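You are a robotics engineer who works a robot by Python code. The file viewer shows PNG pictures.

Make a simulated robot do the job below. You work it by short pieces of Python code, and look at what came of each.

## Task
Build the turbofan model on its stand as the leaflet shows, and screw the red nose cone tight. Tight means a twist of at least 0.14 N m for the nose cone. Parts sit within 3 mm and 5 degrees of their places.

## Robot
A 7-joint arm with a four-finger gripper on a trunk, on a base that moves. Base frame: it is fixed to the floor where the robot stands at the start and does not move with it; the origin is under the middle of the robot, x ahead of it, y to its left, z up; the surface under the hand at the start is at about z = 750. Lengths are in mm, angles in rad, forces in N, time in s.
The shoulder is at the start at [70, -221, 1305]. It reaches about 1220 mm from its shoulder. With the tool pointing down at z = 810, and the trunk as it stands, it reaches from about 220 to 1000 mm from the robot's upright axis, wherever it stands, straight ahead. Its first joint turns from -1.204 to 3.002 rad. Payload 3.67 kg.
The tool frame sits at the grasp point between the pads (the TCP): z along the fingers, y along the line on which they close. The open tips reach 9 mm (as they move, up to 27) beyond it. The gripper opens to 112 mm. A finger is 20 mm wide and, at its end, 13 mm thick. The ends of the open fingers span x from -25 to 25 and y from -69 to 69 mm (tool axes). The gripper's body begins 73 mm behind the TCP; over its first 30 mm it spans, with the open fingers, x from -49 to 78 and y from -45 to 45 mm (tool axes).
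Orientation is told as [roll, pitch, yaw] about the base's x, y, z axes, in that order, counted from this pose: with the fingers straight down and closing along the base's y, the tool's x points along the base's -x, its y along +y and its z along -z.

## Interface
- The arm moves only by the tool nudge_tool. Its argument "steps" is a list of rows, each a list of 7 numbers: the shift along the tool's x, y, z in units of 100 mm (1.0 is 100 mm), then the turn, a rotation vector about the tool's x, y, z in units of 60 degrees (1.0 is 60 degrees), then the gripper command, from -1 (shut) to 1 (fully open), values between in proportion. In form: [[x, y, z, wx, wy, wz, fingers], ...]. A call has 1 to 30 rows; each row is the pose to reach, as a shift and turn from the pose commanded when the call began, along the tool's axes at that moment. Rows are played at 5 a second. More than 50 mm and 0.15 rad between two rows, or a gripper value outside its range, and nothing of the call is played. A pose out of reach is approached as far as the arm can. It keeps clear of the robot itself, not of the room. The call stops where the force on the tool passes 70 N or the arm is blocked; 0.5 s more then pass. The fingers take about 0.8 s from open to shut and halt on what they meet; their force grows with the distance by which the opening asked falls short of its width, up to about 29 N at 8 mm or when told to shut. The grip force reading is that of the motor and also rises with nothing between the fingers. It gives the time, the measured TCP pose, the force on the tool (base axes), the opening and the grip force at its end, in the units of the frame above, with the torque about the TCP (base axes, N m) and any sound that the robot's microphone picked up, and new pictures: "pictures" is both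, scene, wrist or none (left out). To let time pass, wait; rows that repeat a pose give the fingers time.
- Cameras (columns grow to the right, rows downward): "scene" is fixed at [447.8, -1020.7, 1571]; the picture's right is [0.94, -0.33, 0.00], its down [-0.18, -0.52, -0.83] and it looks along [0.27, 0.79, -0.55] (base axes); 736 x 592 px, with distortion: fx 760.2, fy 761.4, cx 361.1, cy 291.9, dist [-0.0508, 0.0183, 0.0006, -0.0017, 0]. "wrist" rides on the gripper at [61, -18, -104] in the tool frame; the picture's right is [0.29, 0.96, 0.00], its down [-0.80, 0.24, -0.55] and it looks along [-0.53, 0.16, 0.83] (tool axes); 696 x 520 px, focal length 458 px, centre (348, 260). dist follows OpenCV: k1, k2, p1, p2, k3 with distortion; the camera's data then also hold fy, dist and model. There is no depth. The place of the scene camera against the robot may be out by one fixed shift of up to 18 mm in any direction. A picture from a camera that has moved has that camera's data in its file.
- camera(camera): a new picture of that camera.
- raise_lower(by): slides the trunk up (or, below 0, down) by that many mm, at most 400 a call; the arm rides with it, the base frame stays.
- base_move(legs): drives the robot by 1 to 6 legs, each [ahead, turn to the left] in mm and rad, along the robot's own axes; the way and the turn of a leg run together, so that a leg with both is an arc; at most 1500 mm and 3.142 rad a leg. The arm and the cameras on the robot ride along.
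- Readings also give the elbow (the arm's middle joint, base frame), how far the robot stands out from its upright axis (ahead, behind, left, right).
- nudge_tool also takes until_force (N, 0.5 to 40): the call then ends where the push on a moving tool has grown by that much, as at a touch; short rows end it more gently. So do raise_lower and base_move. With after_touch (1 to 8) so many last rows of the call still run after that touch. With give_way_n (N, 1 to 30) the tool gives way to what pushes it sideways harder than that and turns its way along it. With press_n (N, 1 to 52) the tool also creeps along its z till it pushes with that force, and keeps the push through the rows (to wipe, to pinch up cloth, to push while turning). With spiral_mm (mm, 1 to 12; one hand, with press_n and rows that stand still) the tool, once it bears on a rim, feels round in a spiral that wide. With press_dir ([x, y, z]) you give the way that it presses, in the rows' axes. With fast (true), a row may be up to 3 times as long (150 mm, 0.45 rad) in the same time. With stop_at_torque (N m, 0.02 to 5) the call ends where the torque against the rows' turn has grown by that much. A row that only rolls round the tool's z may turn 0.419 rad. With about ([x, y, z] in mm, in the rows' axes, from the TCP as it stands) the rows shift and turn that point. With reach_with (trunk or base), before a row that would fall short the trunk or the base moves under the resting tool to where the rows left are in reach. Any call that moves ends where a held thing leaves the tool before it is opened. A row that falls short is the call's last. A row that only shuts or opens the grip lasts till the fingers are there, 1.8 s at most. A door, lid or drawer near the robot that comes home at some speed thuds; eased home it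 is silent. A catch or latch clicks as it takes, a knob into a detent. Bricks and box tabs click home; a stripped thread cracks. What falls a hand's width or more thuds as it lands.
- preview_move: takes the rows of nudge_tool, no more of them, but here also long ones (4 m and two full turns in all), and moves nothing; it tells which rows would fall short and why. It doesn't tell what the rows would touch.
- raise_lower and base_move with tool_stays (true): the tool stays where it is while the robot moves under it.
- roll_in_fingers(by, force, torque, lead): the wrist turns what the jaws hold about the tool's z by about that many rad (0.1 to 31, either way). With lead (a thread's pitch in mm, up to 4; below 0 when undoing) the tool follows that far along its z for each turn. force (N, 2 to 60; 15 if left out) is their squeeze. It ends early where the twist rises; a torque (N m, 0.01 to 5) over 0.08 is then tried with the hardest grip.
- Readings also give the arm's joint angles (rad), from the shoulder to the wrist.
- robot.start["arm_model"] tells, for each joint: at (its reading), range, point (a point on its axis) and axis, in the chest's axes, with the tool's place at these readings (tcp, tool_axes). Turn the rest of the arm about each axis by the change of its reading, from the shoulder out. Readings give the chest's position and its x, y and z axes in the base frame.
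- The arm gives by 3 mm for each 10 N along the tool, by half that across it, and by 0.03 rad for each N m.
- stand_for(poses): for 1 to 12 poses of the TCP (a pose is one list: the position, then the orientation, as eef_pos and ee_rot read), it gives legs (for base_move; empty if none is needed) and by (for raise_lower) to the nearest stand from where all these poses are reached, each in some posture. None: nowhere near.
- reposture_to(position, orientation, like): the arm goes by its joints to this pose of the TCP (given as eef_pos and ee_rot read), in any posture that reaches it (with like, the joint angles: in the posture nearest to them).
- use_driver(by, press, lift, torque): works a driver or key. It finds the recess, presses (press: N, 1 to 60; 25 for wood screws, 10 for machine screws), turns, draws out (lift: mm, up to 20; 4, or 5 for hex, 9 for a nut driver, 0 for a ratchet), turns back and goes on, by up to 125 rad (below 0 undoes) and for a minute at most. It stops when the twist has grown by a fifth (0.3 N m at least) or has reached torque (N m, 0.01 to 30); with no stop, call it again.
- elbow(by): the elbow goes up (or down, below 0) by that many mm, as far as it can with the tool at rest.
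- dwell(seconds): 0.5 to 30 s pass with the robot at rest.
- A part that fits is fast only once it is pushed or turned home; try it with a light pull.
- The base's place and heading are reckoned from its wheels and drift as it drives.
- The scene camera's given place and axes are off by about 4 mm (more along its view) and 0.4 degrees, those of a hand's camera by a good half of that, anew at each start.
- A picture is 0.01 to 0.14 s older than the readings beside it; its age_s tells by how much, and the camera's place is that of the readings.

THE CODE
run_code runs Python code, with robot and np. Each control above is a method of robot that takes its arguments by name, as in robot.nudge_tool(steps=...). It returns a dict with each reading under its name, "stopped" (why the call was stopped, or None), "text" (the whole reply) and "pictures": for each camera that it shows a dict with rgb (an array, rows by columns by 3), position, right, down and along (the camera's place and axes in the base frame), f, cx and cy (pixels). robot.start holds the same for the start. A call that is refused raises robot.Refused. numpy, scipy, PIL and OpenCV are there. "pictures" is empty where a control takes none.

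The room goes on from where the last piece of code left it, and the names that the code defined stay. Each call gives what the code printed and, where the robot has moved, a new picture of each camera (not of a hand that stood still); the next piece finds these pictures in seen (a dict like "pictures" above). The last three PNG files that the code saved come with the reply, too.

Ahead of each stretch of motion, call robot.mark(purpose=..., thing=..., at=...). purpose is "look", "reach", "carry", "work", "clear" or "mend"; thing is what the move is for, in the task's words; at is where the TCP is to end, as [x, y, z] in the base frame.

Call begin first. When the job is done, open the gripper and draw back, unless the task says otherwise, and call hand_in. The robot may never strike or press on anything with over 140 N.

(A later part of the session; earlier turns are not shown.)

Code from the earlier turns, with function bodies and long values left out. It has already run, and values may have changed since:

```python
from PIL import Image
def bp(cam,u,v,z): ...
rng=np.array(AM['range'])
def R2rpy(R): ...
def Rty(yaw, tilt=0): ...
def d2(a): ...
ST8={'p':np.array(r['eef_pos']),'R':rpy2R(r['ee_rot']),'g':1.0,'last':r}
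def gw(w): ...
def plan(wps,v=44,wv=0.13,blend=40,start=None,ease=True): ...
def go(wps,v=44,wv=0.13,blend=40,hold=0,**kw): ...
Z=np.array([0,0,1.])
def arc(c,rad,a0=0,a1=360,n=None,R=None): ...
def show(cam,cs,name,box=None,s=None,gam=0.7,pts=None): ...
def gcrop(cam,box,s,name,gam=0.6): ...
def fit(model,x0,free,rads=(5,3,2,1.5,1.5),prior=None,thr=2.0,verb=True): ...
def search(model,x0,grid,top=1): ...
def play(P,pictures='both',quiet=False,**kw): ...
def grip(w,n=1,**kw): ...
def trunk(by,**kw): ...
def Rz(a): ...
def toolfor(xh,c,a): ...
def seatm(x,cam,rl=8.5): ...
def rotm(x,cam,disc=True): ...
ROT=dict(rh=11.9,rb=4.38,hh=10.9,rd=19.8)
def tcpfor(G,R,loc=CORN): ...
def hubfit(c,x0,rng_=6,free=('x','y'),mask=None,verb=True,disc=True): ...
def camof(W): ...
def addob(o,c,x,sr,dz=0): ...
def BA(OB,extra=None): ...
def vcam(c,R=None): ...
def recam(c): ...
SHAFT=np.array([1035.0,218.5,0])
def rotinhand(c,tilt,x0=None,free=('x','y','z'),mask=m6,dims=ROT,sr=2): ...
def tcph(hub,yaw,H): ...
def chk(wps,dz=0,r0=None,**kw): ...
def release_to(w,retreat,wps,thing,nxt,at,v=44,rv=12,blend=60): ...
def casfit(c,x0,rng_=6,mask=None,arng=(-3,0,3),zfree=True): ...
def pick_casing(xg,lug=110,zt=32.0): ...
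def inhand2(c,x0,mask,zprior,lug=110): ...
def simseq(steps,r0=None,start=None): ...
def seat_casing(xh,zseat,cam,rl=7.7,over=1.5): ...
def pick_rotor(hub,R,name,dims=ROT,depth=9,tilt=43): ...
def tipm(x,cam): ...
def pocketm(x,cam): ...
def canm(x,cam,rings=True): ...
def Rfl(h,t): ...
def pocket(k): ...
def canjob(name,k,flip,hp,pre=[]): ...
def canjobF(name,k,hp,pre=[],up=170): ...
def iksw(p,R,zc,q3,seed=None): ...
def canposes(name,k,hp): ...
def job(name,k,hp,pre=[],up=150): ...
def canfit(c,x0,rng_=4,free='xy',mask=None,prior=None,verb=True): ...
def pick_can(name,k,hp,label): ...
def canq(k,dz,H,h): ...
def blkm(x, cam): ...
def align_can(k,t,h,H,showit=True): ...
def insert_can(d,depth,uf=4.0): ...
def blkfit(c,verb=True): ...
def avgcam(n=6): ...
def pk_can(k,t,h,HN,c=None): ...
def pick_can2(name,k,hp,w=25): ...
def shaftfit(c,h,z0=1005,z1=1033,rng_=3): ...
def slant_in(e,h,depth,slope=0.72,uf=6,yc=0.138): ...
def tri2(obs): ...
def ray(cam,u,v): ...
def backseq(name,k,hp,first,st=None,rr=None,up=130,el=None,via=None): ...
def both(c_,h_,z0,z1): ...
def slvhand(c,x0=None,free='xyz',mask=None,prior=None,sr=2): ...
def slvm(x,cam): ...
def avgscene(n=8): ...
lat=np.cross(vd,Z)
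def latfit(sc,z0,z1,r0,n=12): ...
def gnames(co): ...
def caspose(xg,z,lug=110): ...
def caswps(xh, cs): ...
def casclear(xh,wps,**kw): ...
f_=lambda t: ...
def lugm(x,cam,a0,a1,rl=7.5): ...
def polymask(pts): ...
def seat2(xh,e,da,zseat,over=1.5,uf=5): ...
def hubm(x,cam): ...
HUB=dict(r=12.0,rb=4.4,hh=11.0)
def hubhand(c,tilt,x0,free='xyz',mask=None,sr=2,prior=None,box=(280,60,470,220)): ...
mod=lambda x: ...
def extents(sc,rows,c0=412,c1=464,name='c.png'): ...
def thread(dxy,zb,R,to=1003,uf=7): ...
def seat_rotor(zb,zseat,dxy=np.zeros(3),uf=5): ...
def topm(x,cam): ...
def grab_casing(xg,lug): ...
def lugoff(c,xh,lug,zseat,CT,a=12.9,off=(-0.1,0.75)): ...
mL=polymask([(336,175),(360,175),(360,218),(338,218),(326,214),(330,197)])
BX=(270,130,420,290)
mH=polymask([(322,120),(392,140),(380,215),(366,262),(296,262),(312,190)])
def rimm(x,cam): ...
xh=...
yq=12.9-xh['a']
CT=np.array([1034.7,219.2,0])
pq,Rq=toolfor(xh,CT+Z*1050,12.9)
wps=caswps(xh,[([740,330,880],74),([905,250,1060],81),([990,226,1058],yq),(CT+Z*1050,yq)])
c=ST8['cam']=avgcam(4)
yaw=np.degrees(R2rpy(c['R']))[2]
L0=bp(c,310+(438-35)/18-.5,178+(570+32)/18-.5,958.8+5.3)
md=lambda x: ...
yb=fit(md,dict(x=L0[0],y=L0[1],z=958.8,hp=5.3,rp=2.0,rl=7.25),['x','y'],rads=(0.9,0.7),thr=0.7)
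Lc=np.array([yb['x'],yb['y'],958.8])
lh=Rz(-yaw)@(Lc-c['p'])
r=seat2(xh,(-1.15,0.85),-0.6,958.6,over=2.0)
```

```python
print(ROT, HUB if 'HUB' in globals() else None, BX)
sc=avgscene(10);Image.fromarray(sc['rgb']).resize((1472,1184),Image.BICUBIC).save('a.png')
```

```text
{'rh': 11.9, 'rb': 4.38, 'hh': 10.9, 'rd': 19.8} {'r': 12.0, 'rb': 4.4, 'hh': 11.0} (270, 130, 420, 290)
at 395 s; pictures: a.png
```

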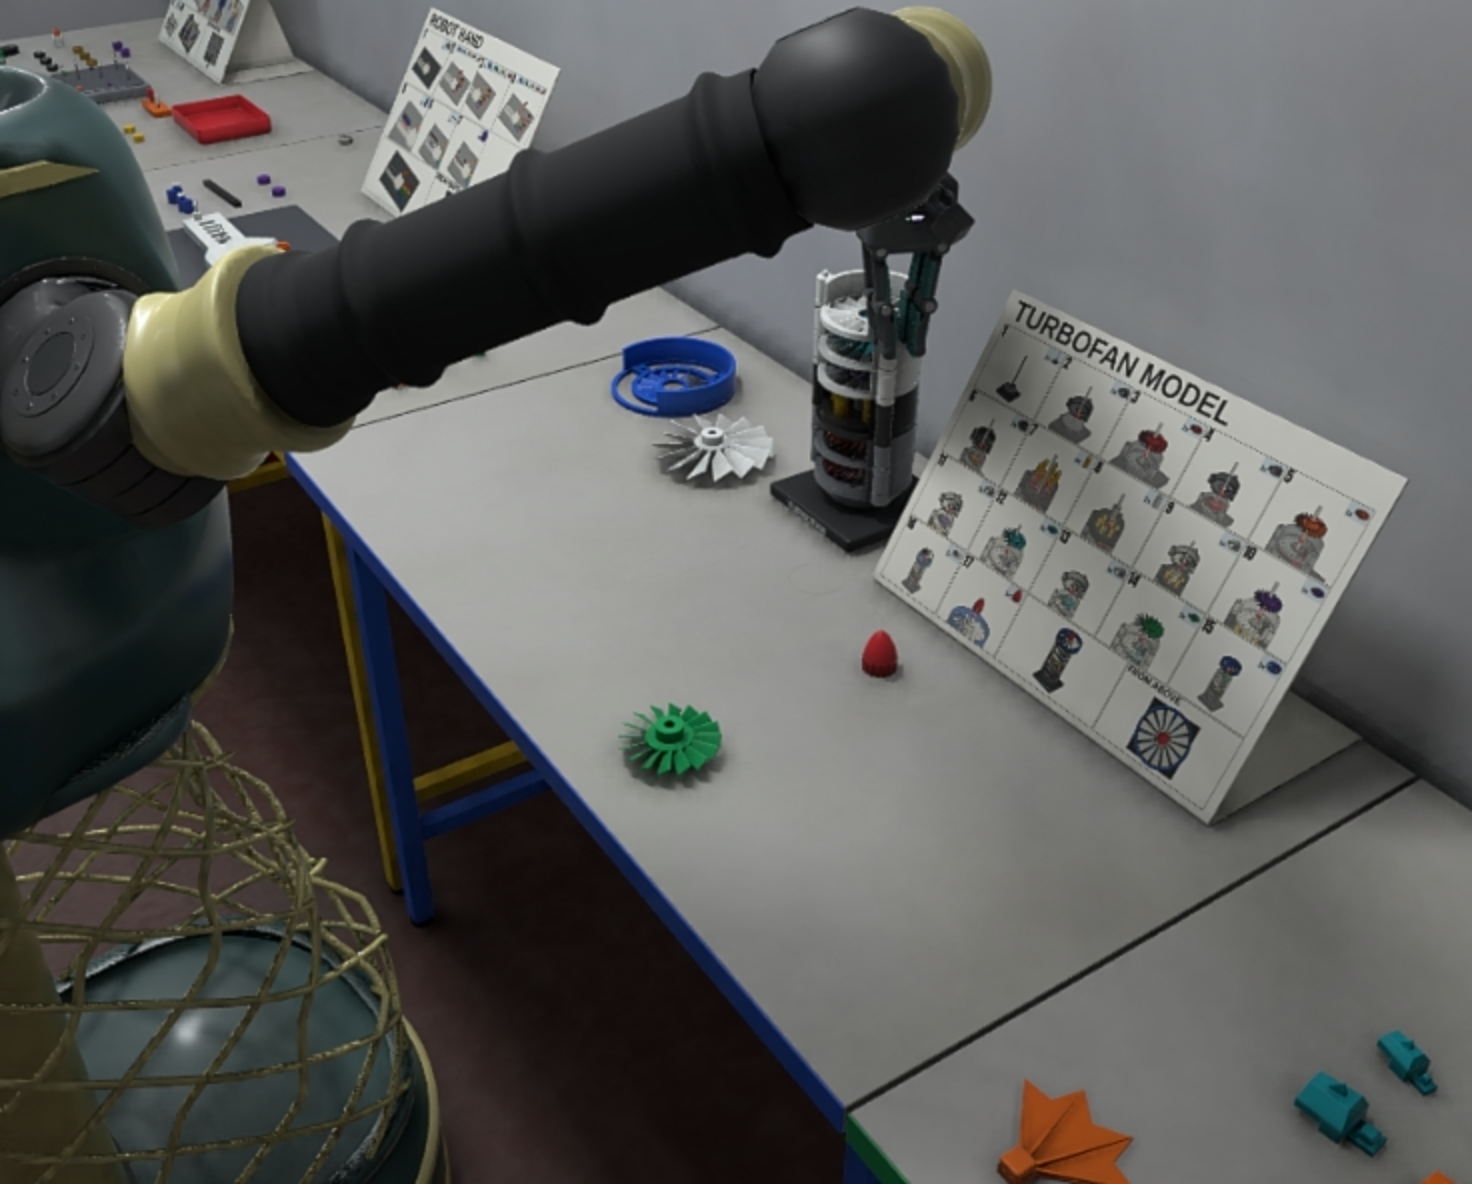

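```python
p,R=ST8['p'],ST8['R'];yaw=82.8
ret=[(p-24*d2(yaw)+Z*8,R,gw(28)),(p-45*d2(yaw)+Z*20,R,gw(34))]
GREEN=np.array([728.0,-88.1,779.8])
for yw in (65,40):
  Rg=Rty(yw,0)
  for dz,de in ((130,-150),(130,-250),(-240,0)):
    print('--- yaw',yw,dz,de)
    try:
        st=[('go',ret)]+([('elbow',de)] if de else [])+[('trunk',dz),('go',[(np.array([800,0,960.]),Rg,gw(56)),(GREEN+Z*66,Rg,gw(56))]),('go',[(GREEN+Z*18.4,Rg,gw(36))]),
        ('go',[(GREEN+Z*60,Rg,None),(np.array([900,80,1080.]),Rty(65,0),None),(np.array([1034.5,218.8,1096]),Rty(65,0),None)]),('go',[(np.array([1034.5,218.8,1007]),Rty(65,0),None)])]
        simseq(st)
    except Exception as e: print(e)
print(rng)
```

```text
--- yaw 65 130 -150
2 rows; elbow max (686, -463, 1313) min (670, -479, 1311) end (670, -479, 1311) q [ 2.34  0.94  0.81  1.82 -1.18 -1.38 -0.37] margins [0.63 1.3  1.75 0.69 1.69 0.63 2.64] err 0.0
elbow -150 [ 1.79  1.06  1.55  1.82 -1.42 -1.71 -0.27] 1161.0
trunk 130 elbow z 1291.0
12 rows; elbow max (687, -519, 1285) min (458, -632, 1218) end (425, -638, 1218) q [ 1.45  1.66  1.22  2.48 -1.95 -1.28  0.15] margins [1.19 0.91 1.02 0.03 0.91 0.32 2.77] err 0.0
2 rows; elbow max (436, -636, 1216) min (449, -634, 1213) end (449, -634, 1213) q [ 1.39  1.61  1.15  2.44 -2.05 -1.19  0.19] margins [1.55 0.93 1.38 0.05 0.82 0.77 2.81] err 0.0
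15 rows; elbow max (773, -426, 1296) min (437, -636, 1216) end (773, -426, 1296) q [ 1.76  0.85  1.48  1.71 -1.44 -1.61  0.12] margins [1.2  0.93 1.08 0.04 0.86 0.39 2.78] err 0.0
4 rows; elbow max (773, -427, 1290) min (776, -427, 1263) end (776, -427, 1263) q [ 1.67  0.85  1.42  1.73 -1.51 -1.49  0.13] margins [1.22 1.25 1.1  0.79 1.35 0.42 2.87] err 0.0
--- yaw 65 130 -250
2 rows; elbow max (686, -463, 1313) min (670, -479, 1311) end (670, -479, 1311) q [ 2.34  0.94  0.81  1.82 -1.18 -1.38 -0.37] margins [0.63 1.3  1.75 0.69 1.69 0.63 2.64] err 0.0
elbow -250 [ 1.38  1.01  2.09  1.82 -1.58 -1.94 -0.26] 1061.0
trunk 130 elbow z 1191.0
12 rows; elbow max (436, -636, 1239) min (627, -563, 1179) end (436, -636, 1239) q [ 0.89  1.65  1.75  2.48 -1.95 -1.23  0.17] margins [1.61 0.91 0.49 0.03 0.91 0.09 2.79] err 0.0
2 rows; elbow max (445, -635, 1230) min (454, -633, 1220) end (454, -633, 1220) q [ 0.85  1.6   1.69  2.44 -2.04 -1.17  0.2 ] margins [2.   0.94 0.85 0.05 0.82 0.8  2.8 ] err 0.0
15 rows; elbow max (448, -634, 1230) min (674, -531, 1184) end (785, -415, 1192) q [ 1.44  0.82  1.93  1.71 -1.63 -1.84  0.13] margins [1.53 0.94 0.56 0.04 0.86 0.17 2.77] err 0.0
4 rows; elbow max (783, -417, 1186) min (775, -422, 1161) end (775, -422, 1161) q [ 1.36  0.84  1.86  1.73 -1.69 -1.72  0.12] margins [1.54 1.23 0.65 0.79 1.17 0.19 2.87] err 0.0
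--- yaw 65 -240 0
2 rows; elbow max (686, -463, 1313) min (670, -479, 1311) end (670, -479, 1311) q [ 2.34  0.94  0.81  1.82 -1.18 -1.38 -0.37] margins [0.63 1.3  1.75 0.69 1.69 0.63 2.64] err 0.0
trunk -240 elbow z 1071.0
12 rows; elbow max (605, -524, 1077) min (461, -632, 857) end (461, -632, 857) q [ 2.9   1.62  0.85  2.44 -1.11 -1.99  0.21] margins [0.06 0.95 1.71 0.07 1.69 0.02 2.68] err 0.0
2 rows; elbow max (456, -632, 839) min (451, -632, 821) end (451, -632, 821) q [ 2.84  1.69  0.82  2.49 -1.21 -1.97  0.19] margins [0.09 0.88 1.73 0.03 1.65 0.03 2.8 ] err 0.0
15 rows; elbow max (692, -329, 1200) min (456, -632, 839) end (692, -329, 1200) q [ 2.46  0.58  1.01  1.3  -0.88 -1.77 -0.16] margins [0.1  0.91 1.56 0.05 1.71 0.03 2.8 ] err 0.0
4 rows; elbow max (693, -335, 1195) min (699, -356, 1174) end (699, -356, 1174) q [ 2.42  0.64  0.97  1.45 -0.93 -1.64 -0.1 ] margins [0.51 0.99 1.57 1.06 1.94 0.26 2.86] err 0.0
--- yaw 40 130 -150
2 rows; elbow max (686, -463, 1313) min (670, -479, 1311) end (670, -479, 1311) q [ 2.34  0.94  0.81  1.82 -1.18 -1.38 -0.37] margins [0.63 1.3  1.75 0.69 1.69 0.63 2.64] err 0.0
elbow -150 [ 1.79  1.06  1.55  1.82 -1.42 -1.71 -0.27] 1161.0
trunk 130 elbow z 1291.0
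12 rows; elbow max (687, -519, 1286) min (436, -636, 1218) end (425, -638, 1218) q [ 1.45  1.66  1.21  2.48 -1.95 -1.28  0.59] margins [1.19 0.91 1.02 0.03 0.91 0.32 2.35] err 0.0
2 rows; elbow max (436, -636, 1216) min (448, -634, 1212) end (448, -634, 1212) q [ 1.4   1.61  1.14  2.44 -2.05 -1.19  0.62] margins [1.54 0.93 1.39 0.05 0.82 0.77 2.38] err 0.0
15 rows; elbow max (773, -426, 1297) min (437, -636, 1216) end (773, -426, 1297) q [ 1.76  0.85  1.48  1.71 -1.44 -1.6   0.12] margins [1.2  0.93 1.08 0.04 0.86 0.39 2.4 ] err 0.0
4 rows; elbow max (773, -427, 1291) min (776, -427, 1264) end (776, -427, 1264) q [ 1.68  0.85  1.42  1.73 -1.51 -1.49  0.13] margins [1.22 1.25 1.1  0.79 1.35 0.42 2.87] err 0.0
--- yaw 40 130 -250
2 rows; elbow max (686, -463, 1313) min (670, -479, 1311) end (670, -479, 1311) q [ 2.34  0.94  0.81  1.82 -1.18 -1.38 -0.37] margins [0.63 1.3  1.75 0.69 1.69 0.63 2.64] err 0.0
elbow -250 [ 1.38  1.01  2.09  1.82 -1.58 -1.94 -0.26] 1061.0
trunk 130 elbow z 1191.0
12 rows; elbow max (436, -636, 1239) min (627, -563, 1179) end (436, -636, 1239) q [ 0.89  1.65  1.75  2.48 -1.95 -1.23  0.61] margins [1.61 0.91 0.49 0.03 0.91 0.09 2.36] err 0.0
2 rows; elbow max (445, -635, 1230) min (454, -633, 1220) end (454, -633, 1220) q [ 0.84  1.6   1.69  2.44 -2.04 -1.17  0.63] margins [2.   0.94 0.85 0.05 0.82 0.8  2.37] err 0.0
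15 rows; elbow max (448, -634, 1230) min (674, -531, 1184) end (785, -414, 1192) q [ 1.44  0.82  1.93  1.71 -1.63 -1.84  0.13] margins [1.53 0.94 0.56 0.04 0.86 0.17 2.38] err 0.0
4 rows; elbow max (783, -417, 1186) min (775, -422, 1160) end (775, -422, 1160) q [ 1.36  0.84  1.86  1.73 -1.69 -1.72  0.12] margins [1.54 1.23 0.65 0.79 1.17 0.19 2.87] err 0.0
--- yaw 40 -240 0
2 rows; elbow max (686, -463, 1313) min (670, -479, 1311) end (670, -479, 1311) q [ 2.34  0.94  0.81  1.82 -1.18 -1.38 -0.37] margins [0.63 1.3  1.75 0.69 1.69 0.63 2.64] err 0.0
trunk -240 elbow z 1071.0
12 rows; elbow max (604, -523, 1081) min (462, -631, 855) end (462, -631, 855) q [ 2.96  1.62  0.79  2.44 -1.11 -1.99  0.65] margins [0.   0.94 1.76 0.07 1.69 0.01 2.35] err 0.4
2 rows; elbow max (458, -632, 836) min (453, -631, 817) end (453, -631, 817) q [ 2.9   1.69  0.77  2.49 -1.21 -1.98  0.64] margins [0.03 0.87 1.78 0.03 1.65 0.02 2.36] err 0.0
15 rows; elbow max (691, -329, 1200) min (457, -632, 836) end (691, -329, 1200) q [ 2.46  0.58  1.    1.3  -0.88 -1.77 -0.16] margins [0.04 0.91 1.56 0.05 1.7  0.02 2.36] err 0.0
4 rows; elbow max (693, -335, 1196) min (699, -356, 1174) end (699, -356, 1174) q [ 2.42  0.64  0.97  1.45 -0.93 -1.64 -0.1 ] margins [0.51 0.99 1.57 1.06 1.94 0.26 2.86] err 0.0
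[[-1.15  2.97]
 [-0.4   2.57]
 [-2.57  2.57]
 [ 0.03  2.51]
 [-2.86  2.86]
 [-2.01  2.01]
 [-3.    3.  ]]
at 395 s; pictures: none, as the robot has not moved
```

```python
Rg=Rty(65,0)
st=[('go',ret),('trunk',140),('go',[(np.array([800,-20,930.]),Rg,gw(56)),(GREEN+Z*66,Rg,gw(56))]),('go',[(GREEN+Z*18.4,Rg,gw(36))]),
        ('go',[(GREEN+Z*60,Rg,None),(np.array([880,60,1070.]),Rty(65,0),None),(np.array([1034.5,218.8,1096]),Rty(65,0),None)])]
_=simseq(st)
robot.mark(purpose="clear",thing="silver casing",at=(ret[-1][0]+Z*140).tolist())
grip(26,pictures='none')
r=play(plan(ret,v=12,ease=False,blend=8),pictures='none')
robot.mark(purpose="reach",thing="green rotor",at=(GREEN+Z*18.4).tolist())
r=trunk(140)
cA=ST8['cam'];gcrop(cA,(0,0,696,520),2,'b.png',0.8)
r=go([(np.array([800,-20,930.]),Rg,gw(56)),(GREEN+Z*66,Rg,gw(56))],blend=80)
```

```text
2 rows; elbow max (686, -463, 1313) min (670, -479, 1311) end (670, -479, 1311) q [ 2.34  0.94  0.81  1.82 -1.18 -1.38 -0.37] margins [0.63 1.3  1.75 0.69 1.69 0.63 2.64] err 0.0
trunk 140 elbow z 1451.0
12 rows; elbow max (662, -490, 1444) min (397, -635, 1164) end (397, -635, 1164) q [ 2.27  1.75  0.44  2.48 -2.   -1.4   0.1 ] margins [0.59 0.81 1.78 0.04 0.87 0.61 2.68] err 0.0
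2 rows; elbow max (435, -634, 1194) min (412, -635, 1176) end (435, -634, 1194) q [ 2.25  1.65  0.3   2.43 -2.07 -1.24  0.16] margins [0.71 0.85 2.19 0.06 0.79 0.68 2.84] err 0.0
15 rows; elbow max (743, -398, 1452) min (413, -635, 1177) end (752, -385, 1452) q [ 2.17  0.72  0.86  1.71 -1.15 -1.26  0.03] margins [0.57 0.86 1.7  0.05 0.83 0.63 2.79] err 0.0
t 395.5 p [1025.49  144.12  991.38] rpy [ 0.08 -0.07 82.72] inn [ 0.64  0.76 -0.45] [-0.04 -0.03 -0.08] F [0.2, -0.6, -1.1] T [-0.01, 0.0, 0.0] w 25.6 ff 0.0 elb [789.7, -264.3, 1315.8] q [2.278, 0.855, 0.827, 1.789, -1.164, -1.323, -0.328] sh 1100.3
   > mean force: [0.11, -0.28, 0.53]
t 397.3 p [1019.99   99.14 1011.56] rpy [ 0.16 -0.1  82.86] inn [ 1.28 -0.2   0.05] [0.05 0.19 0.32] F [-0.2, -0.2, -0.1] T [0.02, 0.0, 0.0] w 34.0 ff 0.0 elb [763.7, -302.3, 1318.0] q [2.347, 0.93, 0.796, 1.82, -1.168, -1.372, -0.374] sh 1100.4
t 399.6 p [1020.13   98.71 1150.84] rpy [ 0.16 -0.1  82.93] inn [ 0.32 -1.01 -1.68] [0.01 0.02 0.23] F [0.3, -0.3, -0.6] T [0.02, 0.01, -0.04] w 34.0 ff 0.1 elb [767.2, -299.9, 1450.7] q [2.34, 0.934, 0.806, 1.82, -1.173, -1.379, -0.372] sh 1238.8
t 402.5 p [727.34 -88.95 846.62] rpy [-0.08  0.03 64.96] inn [-0.98 -1.28  1.23] [-0.27 -0.24 -0.19] F [-0.3, -0.3, -0.9] T [-0.02, -0.02, -0.01] w 55.2 ff 0.2 elb [534.7, -520.6, 1161.8] q [2.281, 1.763, 0.431, 2.48, -2.004, -1.414, 0.098] sh 1240.8
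at 403 s; pictures: scene, wrist, b.png
```

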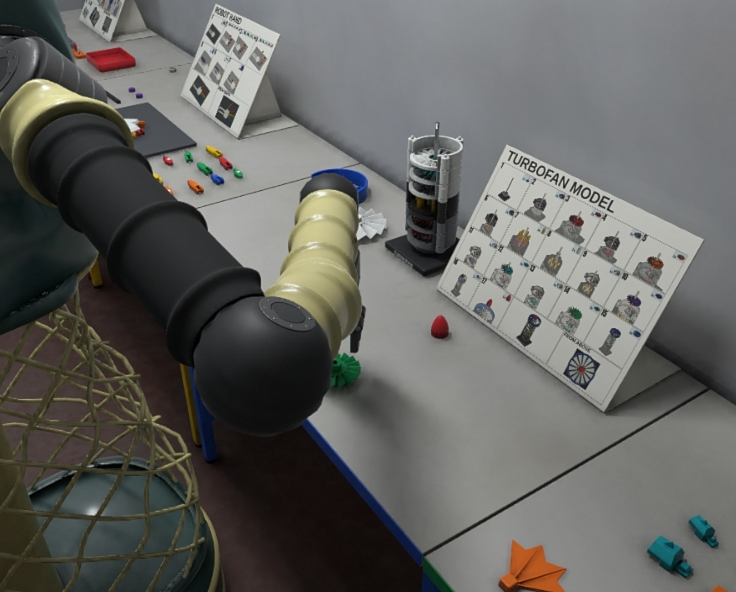

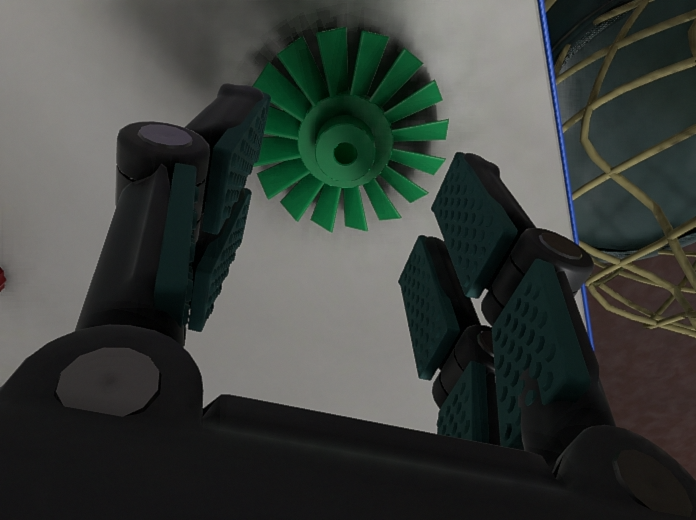

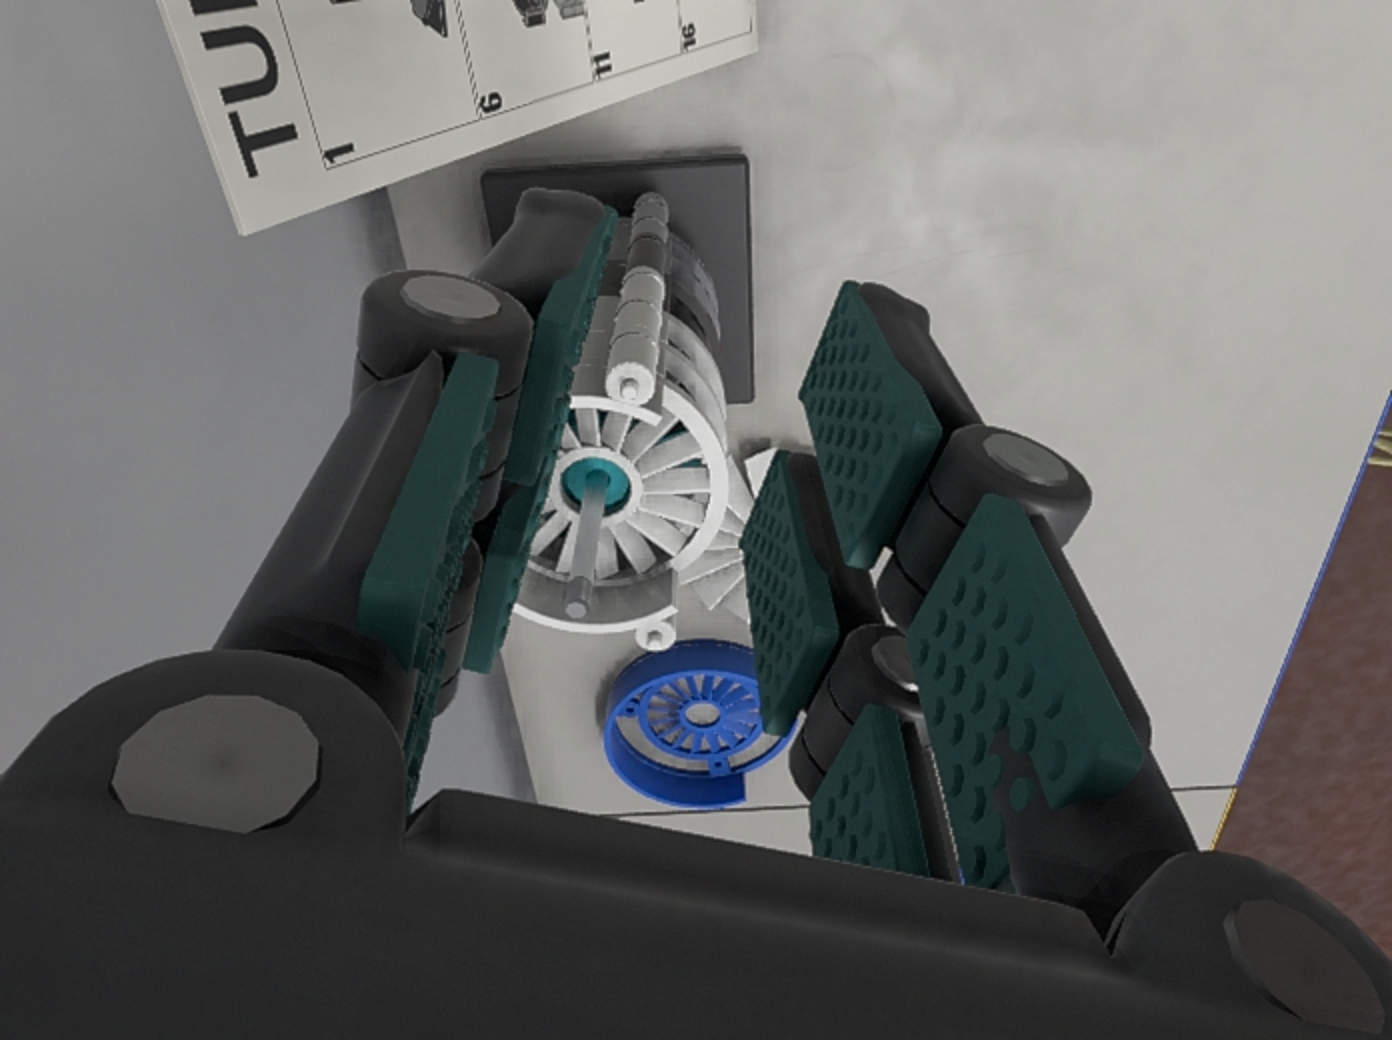

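```python
cG=avgcam(6);print(bp(cG,345,153,779.8))
x0=dict(ROT,x=float(bp(cG,345,153,779.8)[0]),y=float(bp(cG,345,153,779.8)[1]),z=779.8,rx=0,ry=0)
xg=hubfit(cG,x0,3,disc=False)
show(cG,rotm(xg,cG,False),'a.png',box=(280,80,410,210),s=8)
xg2=fit(lambda x:[(cG,hubm(x,cG))],dict(HUB,x=xg['x'],y=xg['y'],z=779.8),['x','y','z'],rads=(2,1.5,1.2),thr=1)
scS=avgscene(12);gcrop(scS,(390,110,490,280),7,'b.png',0.8)
```

```text
[726.94 -88.34 779.8 ]
search [(157, [0.0, 0.0]), (146, [0.8, 0.0]), (146, [0.0, 0.8])]
{'x': (727.1, 0.05), 'y': (-88.24, 0.05)} n 49 / 60 med 0.2
{'x': (727.01, 0.04), 'y': (-88.14, 0.16), 'z': (780.23, 0.49)} n 80 / 96 med 0.25
at 403 s; pictures: a.png, b.png
```

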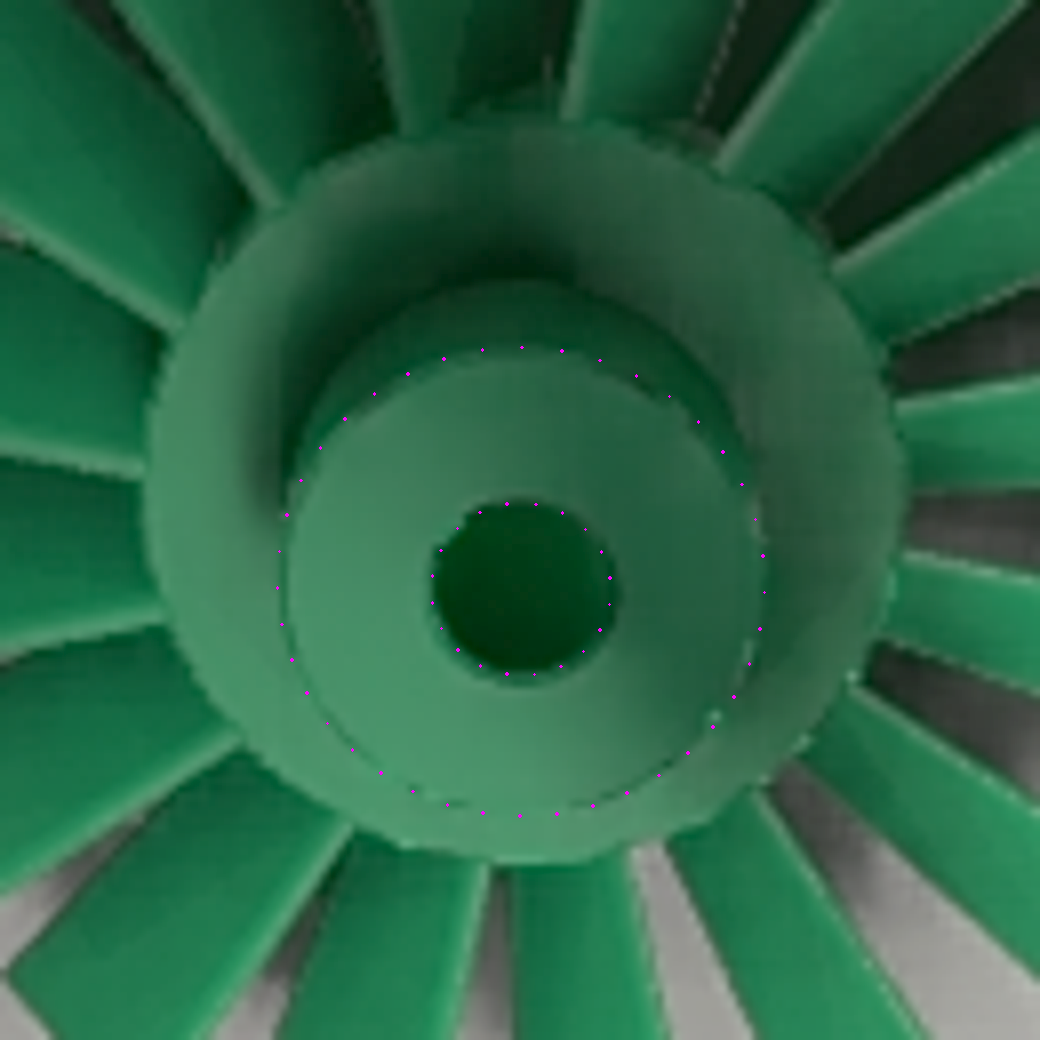

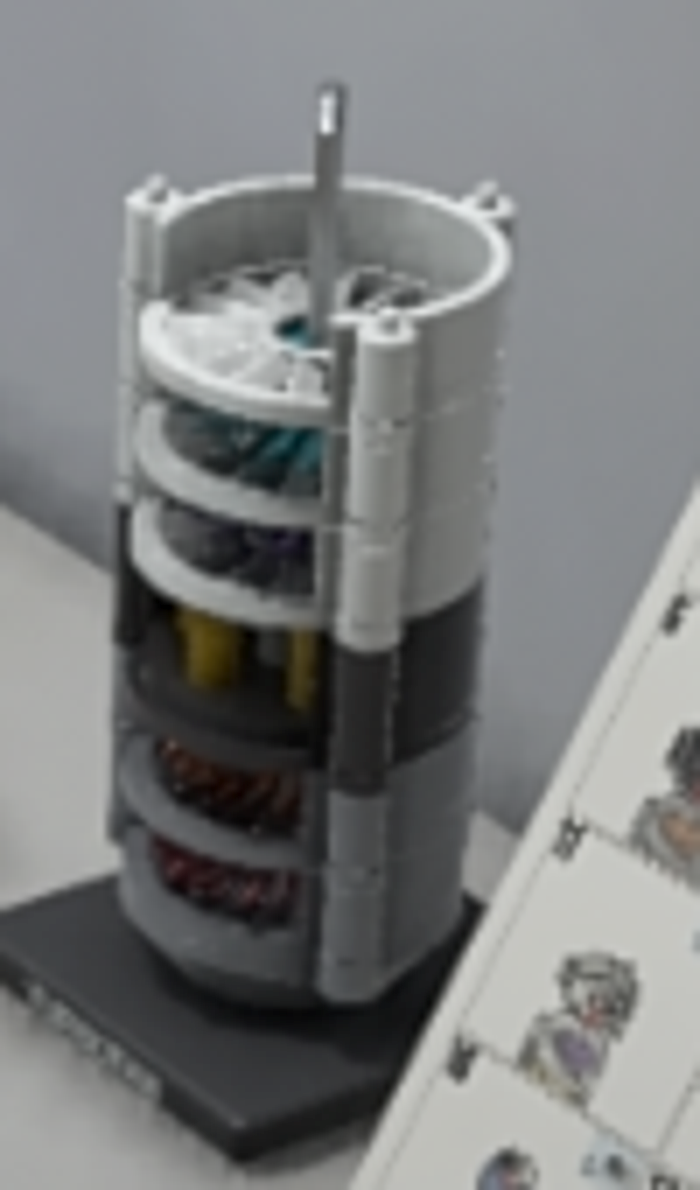

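```python
GREEN=np.array([727.05,-88.2,779.8])
robot.mark(purpose="reach",thing="green rotor",at=(GREEN+Z*18.4).tolist())
P=plan([(GREEN+Z*34,Rg,gw(38))],v=14,ease=False);P+=plan([(GREEN+Z*18.4,Rg,gw(36))],v=5,ease=False,start=P[-1])
r=play(P,until_force=8,pictures='wrist')
if not r['stopped']:
    r=grip(None)
    cH=avgcam(6);xh=hubhand(cH,0,dict(HUB,x=0,y=0,z=-18.4),mask=mH,box=BX)
```

```text
t 405.1 p [727.18 -88.45 797.88] rpy [-0.04  0.04 65.06] inn [ 0.29 -0.59 -0.73] [-0.29 -0.11  0.28] F [0.8, -0.2, 0.0] T [0.01, -0.01, -0.01] w 36.0 ff 0.0 elb [574.3, -509.3, 1193.6] q [2.258, 1.651, 0.291, 2.428, -2.077, -1.241, 0.159] sh 1240.8
t 405.7 p [727.19 -88.6  798.21] rpy [-0.07  0.06 65.11] inn [ 0.05 -0.44  0.98] [-0.13 -0.1   0.27] F [0.0, -0.4, 1.0] T [0.02, -0.03, 0.0] w 19.8 ff 29.0 elb [577.1, -509.0, 1197.6] q [2.26, 1.649, 0.291, 2.428, -2.075, -1.241, 0.161] sh 1240.8
   > mean force: [0.15, 0.02, 0.27]
search [(169, [-0.5, 0.0, -0.5]), (161, [-0.5, 0.0, -1.0]), (158, [-1.0, -0.5, 0.0])]
{'x': (-0.55, 0.14), 'y': (-0.2, 0.07), 'z': (-19.07, 0.32)} n 68 / 96 med 0.23
at 406 s; pictures: scene, wrist, a.png
```

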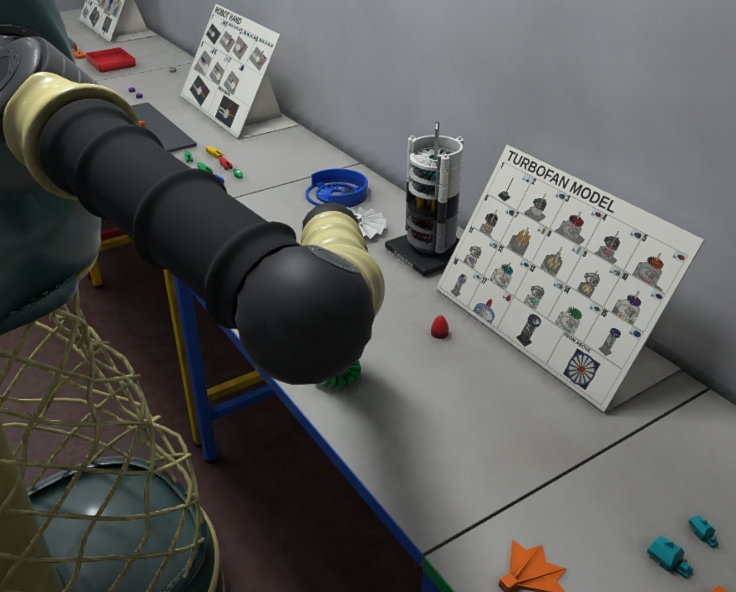

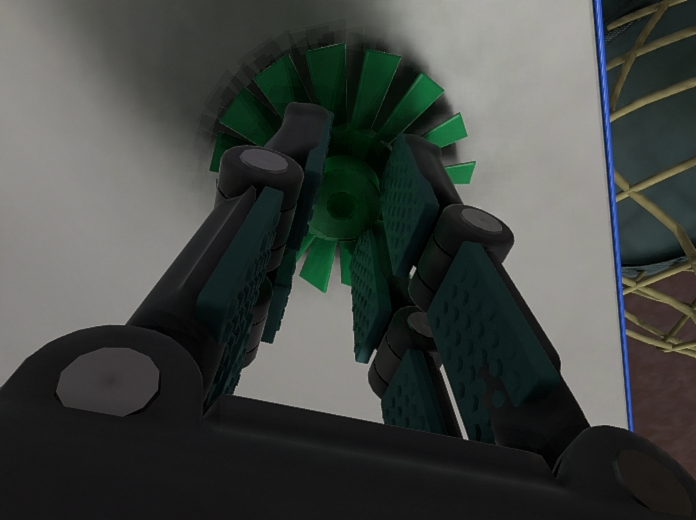

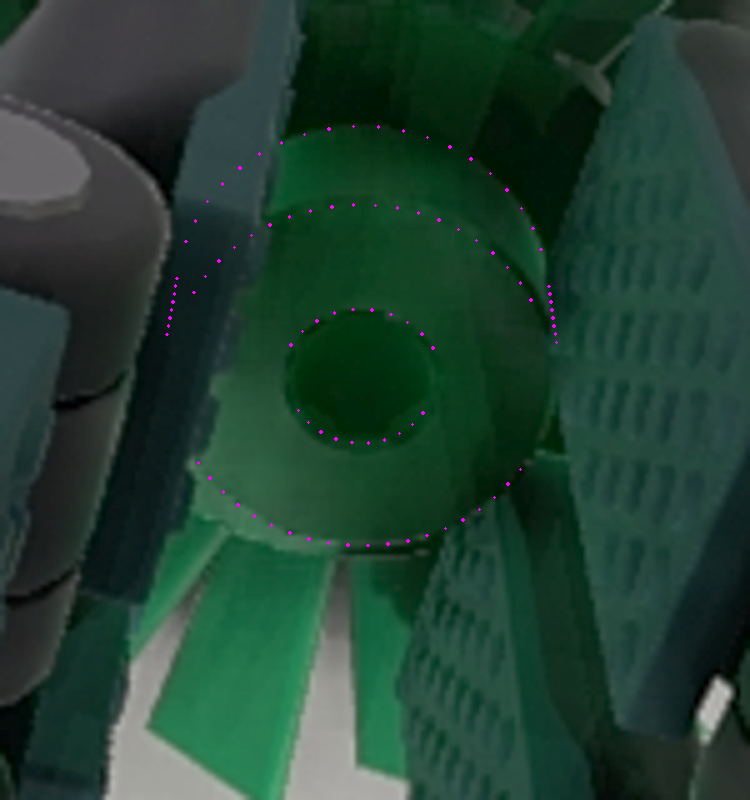

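```python
HB=ST8['p'][2]-750.0;print(HB)
robot.mark(purpose="carry",thing="green rotor",at=[1034.5,218.8,959.2+HB])
Rs=Rty(65,0);T=np.array([1034.5,218.8,1045+HB])
wps=[(GREEN+Z*55+np.array([4,2,0]),Rg,None),(np.array([880,60,1060.]),Rs,None),(T+np.array([-35,-38,12]),Rs,None),(T,Rs,None)]
_=chk(wps,blend=60)
P=plan(wps,blend=60);print([np.round(a[0]).tolist() for a in P])
```

```text
48.21159220934237
15 rows; elbow max (723, -420, 1459) min (417, -635, 1179) end (752, -383, 1455) q [ 2.18  0.72  0.85  1.72 -1.15 -1.24  0.03] margins [0.57 0.87 1.72 0.06 0.83 0.66 2.78] err 0.0
[[730.0, -87.0, 821.0], [745.0, -73.0, 855.0], [765.0, -53.0, 886.0], [785.0, -33.0, 917.0], [805.0, -13.0, 947.0], [826.0, 7.0, 978.0], [846.0, 27.0, 1009.0], [867.0, 47.0, 1037.0], [891.0, 71.0, 1059.0], [918.0, 98.0, 1074.0], [946.0, 127.0, 1085.0], [974.0, 155.0, 1096.0], [1003.0, 184.0, 1102.0], [1023.0, 207.0, 1097.0], [1034.0, 219.0, 1093.0]]
at 406 s; pictures: none, as the robot has not moved
```

```python
r=play(P)
cT=avgcam(6);xh=hubhand(cT,0,dict(HUB,x=0,y=0,z=-18.8),mask=mH,box=BX)
scT=avgscene(10);gcrop(scT,(390,60,500,200),8,'b.png',0.8)
print(ST8['p'],ST8['p']+Rz(65)@np.array([xh['x'],xh['y'],xh['z']]))
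```

```text
t 409.2 p [1035.75  220.13 1092.13] rpy [-0.02  0.02 64.99] inn [ 1.79  1.9  -1.54] [-0.18 -0.03 -0.05] F [0.4, -0.9, -0.6] T [-0.04, 0.01, 0.03] w 19.8 ff 29.0 elb [826.0, -183.1, 1461.3] q [2.19, 0.698, 0.822, 1.71, -1.131, -1.227, 0.024] sh 1241.0
search [(213, [-1.0, -0.5, 1.0]), (208, [-1.0, -0.5, 0.5]), (204, [0.0, 0.0, -1.0])]
{'x': (-0.77, 0.15), 'y': (-0.31, 0.08), 'z': (-18.49, 0.35)} n 75 / 96 med 0.3
[1035.75  220.13 1092.13] [1035.71  219.3  1073.64]
at 409 s; pictures: scene, wrist, a.png, b.png
```

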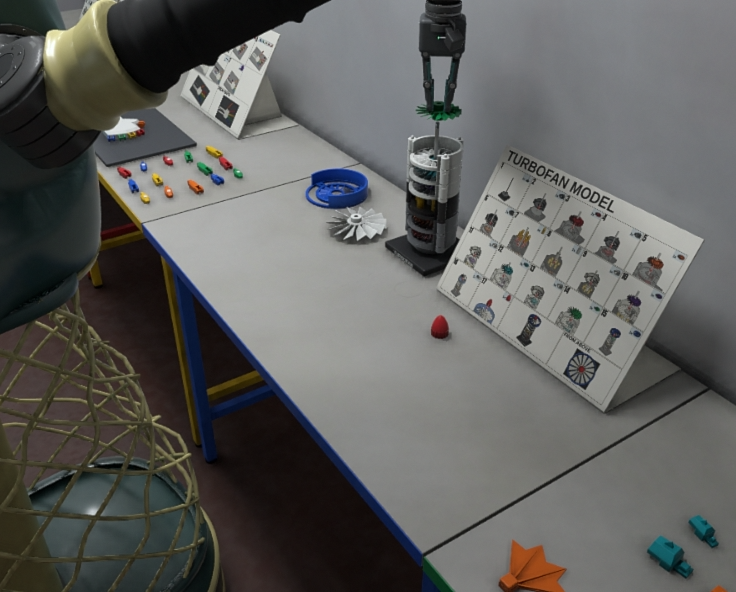

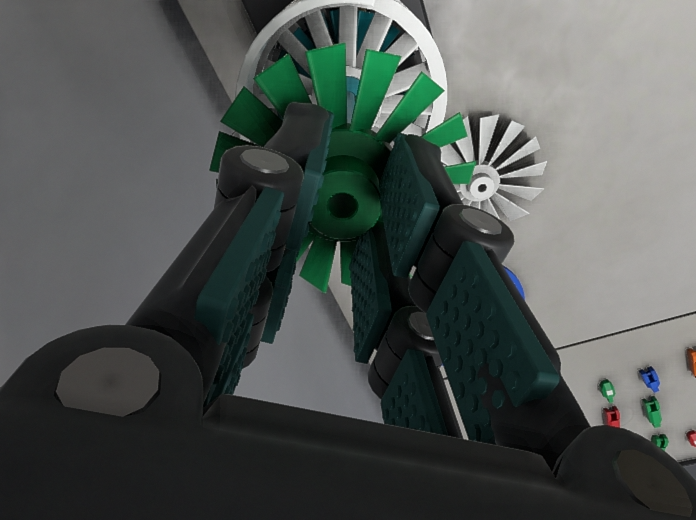

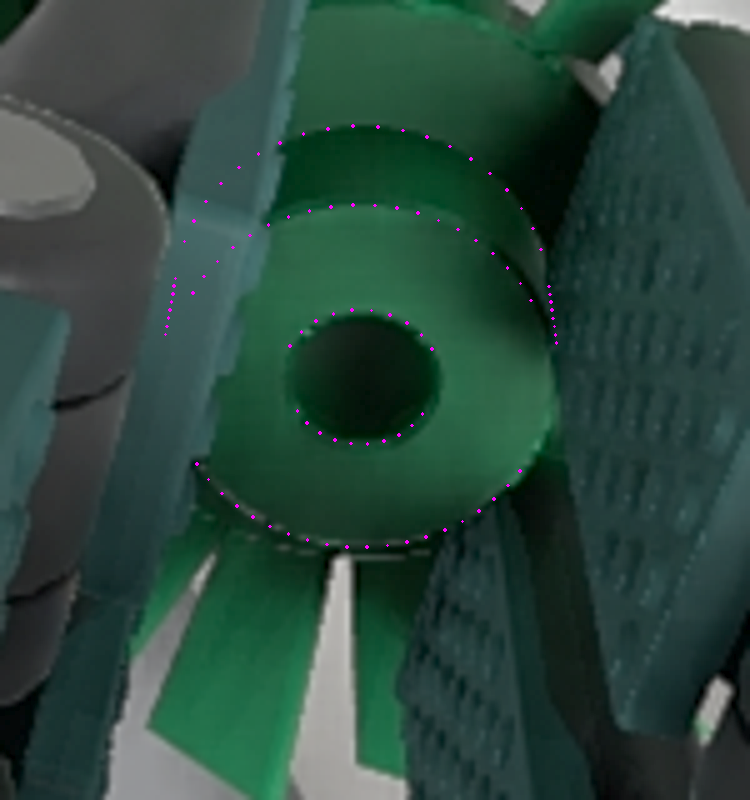

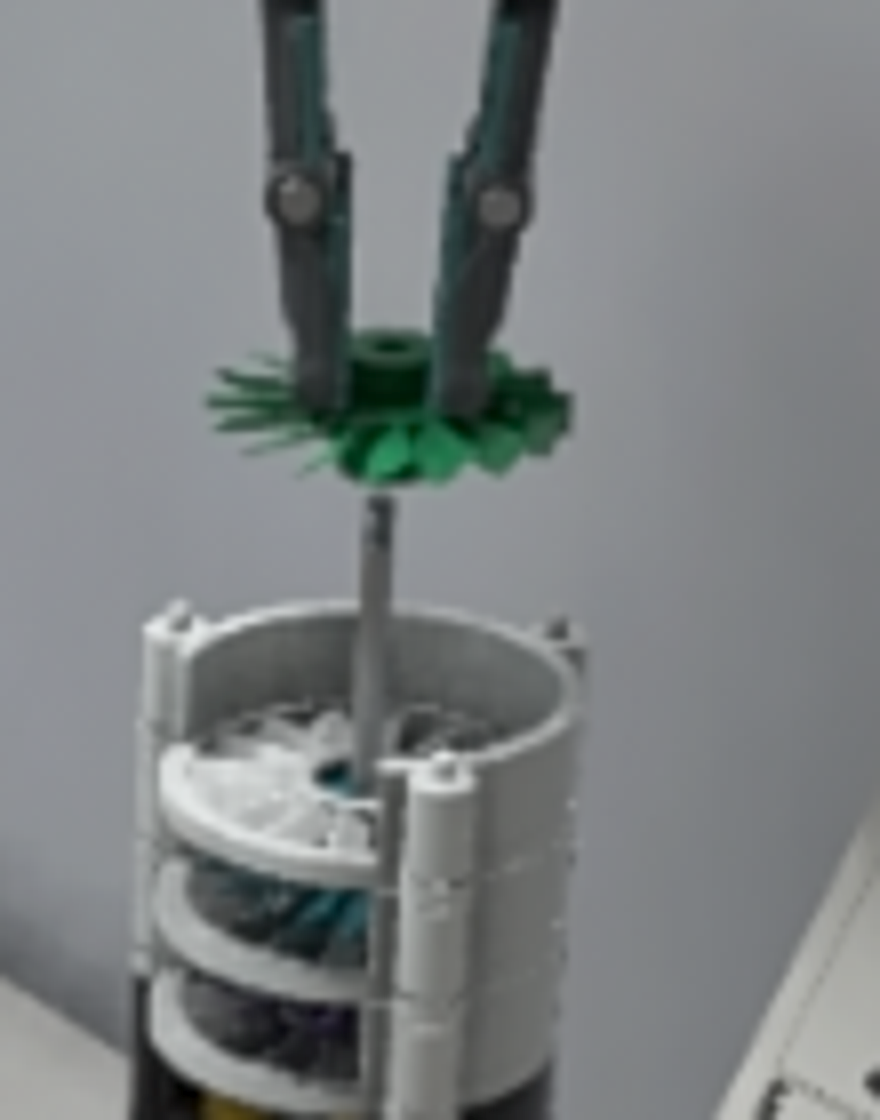

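```python
mk=polymask([[(215,0),(470,0),(470,108),(440,112),(448,78),(405,48),(345,40),(290,50),(250,75),(215,110)]]) if False else None
xs1,m1=latfit(scT,1000,1033,3.9)
zt=ST8['p'][2]-18.5
xs2,m2=latfit(scT,zt-9,zt-1,12)
modc=lambda x:[(scT,[arc(SHAFT+lat*x['s']+d2(65)*x['f']+Z*zt,11.8,n=24),arc(SHAFT+lat*x['s']+d2(65)*x['f']+Z*zt,4.4,n=12)])]
xs3=search(modc,dict(s=0,f=0),{'s':np.arange(-8,8.1,.5),'f':np.arange(-20,20.1,1)});xs3=fit(modc,xs3,['s','f'],rads=(1.5,1.2,1),thr=1)
show(scT,m1+modc(xs3)[0][1],'b.png',box=(415,90,465,160),s=14)
x0=dict(x=CT[0],y=CT[1],z=988.6,a=12.7,ri=43)
show(cT,rimm(x0,cT),'a.png',box=(220,0,470,160),s=5)
print(lat,SHAFT)
```

```text
search [(70, [-0.5]), (70, [0.0]), (70, [0.5])]
{'s': (0.46, 0.22), 'r': (3.6, 0.22)} n 22 / 24 med 0.16
search [(65, [0.5]), (65, [1.0]), (65, [1.5])]
{'s': (-0.5, 0.18), 'r': (10.96, 0.18)} n 19 / 24 med 0.03
search [(86, [1.0, 2.0]), (85, [1.5, 2.0]), (85, [1.5, 3.0])]
{'s': (3.21, 0.82), 'f': (0.34, 1.08)} n 20 / 36 med 0.43
[ 0.91 -0.42  0.  ] [1035.   218.5    0. ]
at 409 s; pictures: b.png, a.png
```

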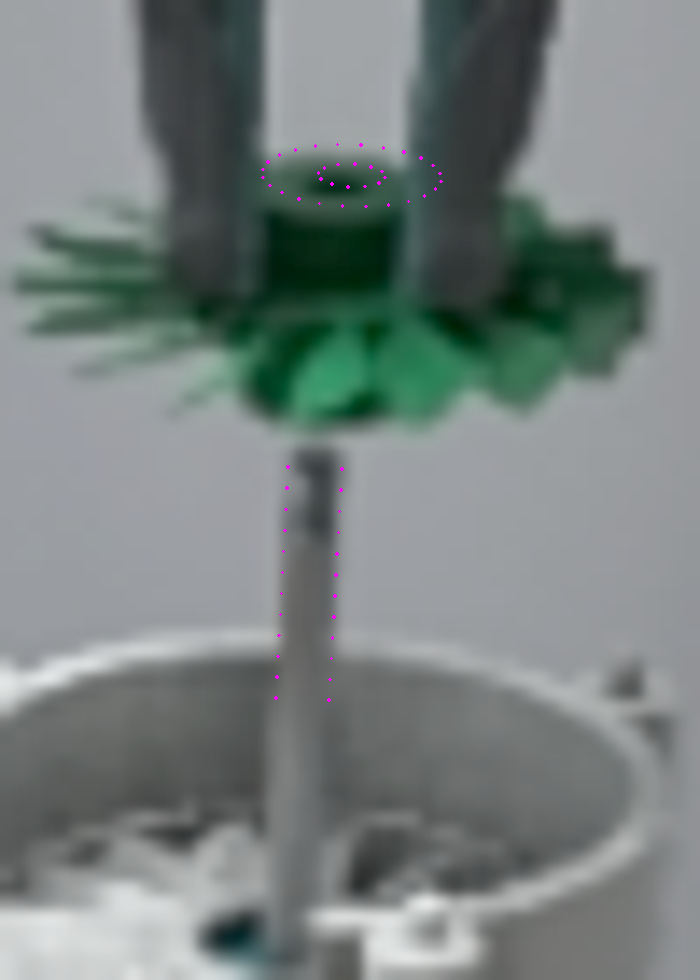

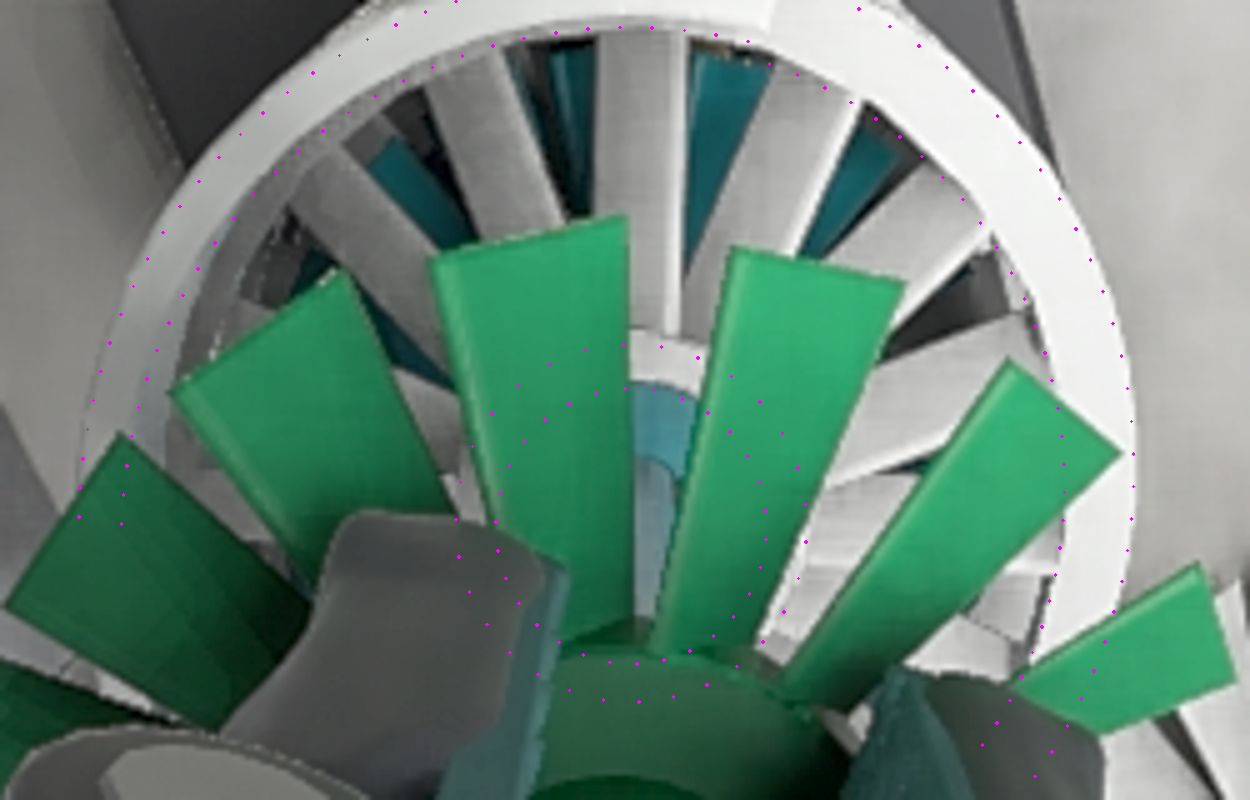

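```python
mk=polymask([(225,0),(470,0),(470,105),(446,105),(446,85),(424,68),(402,52),(346,38),(303,47),(287,50),(252,74),(243,82),(225,95)])
modr=lambda x:[(cT,rimm(x,cT),mk)]
xr=fit(modr,x0,['x','y','ri'],rads=(3,2,1.5,1.2),thr=1)
show(cT,rimm(xr,cT),'a.png',box=(220,0,470,160),s=5)
hub=ST8['p']+Rz(65)@np.array([xh['x'],xh['y'],0]);e=np.array([xr['x'],xr['y'],hub[2]])-hub;print(e,e@lat,e@d2(65))
```

```text
{'x': (1034.44, 0.05), 'y': (218.34, 0.04), 'ri': (42.88, 0.08)} n 71 / 174 med 0.24
[-1.27 -0.96  0.  ] -0.741144528087129 -1.4042821290520733
at 409 s; pictures: a.png
```

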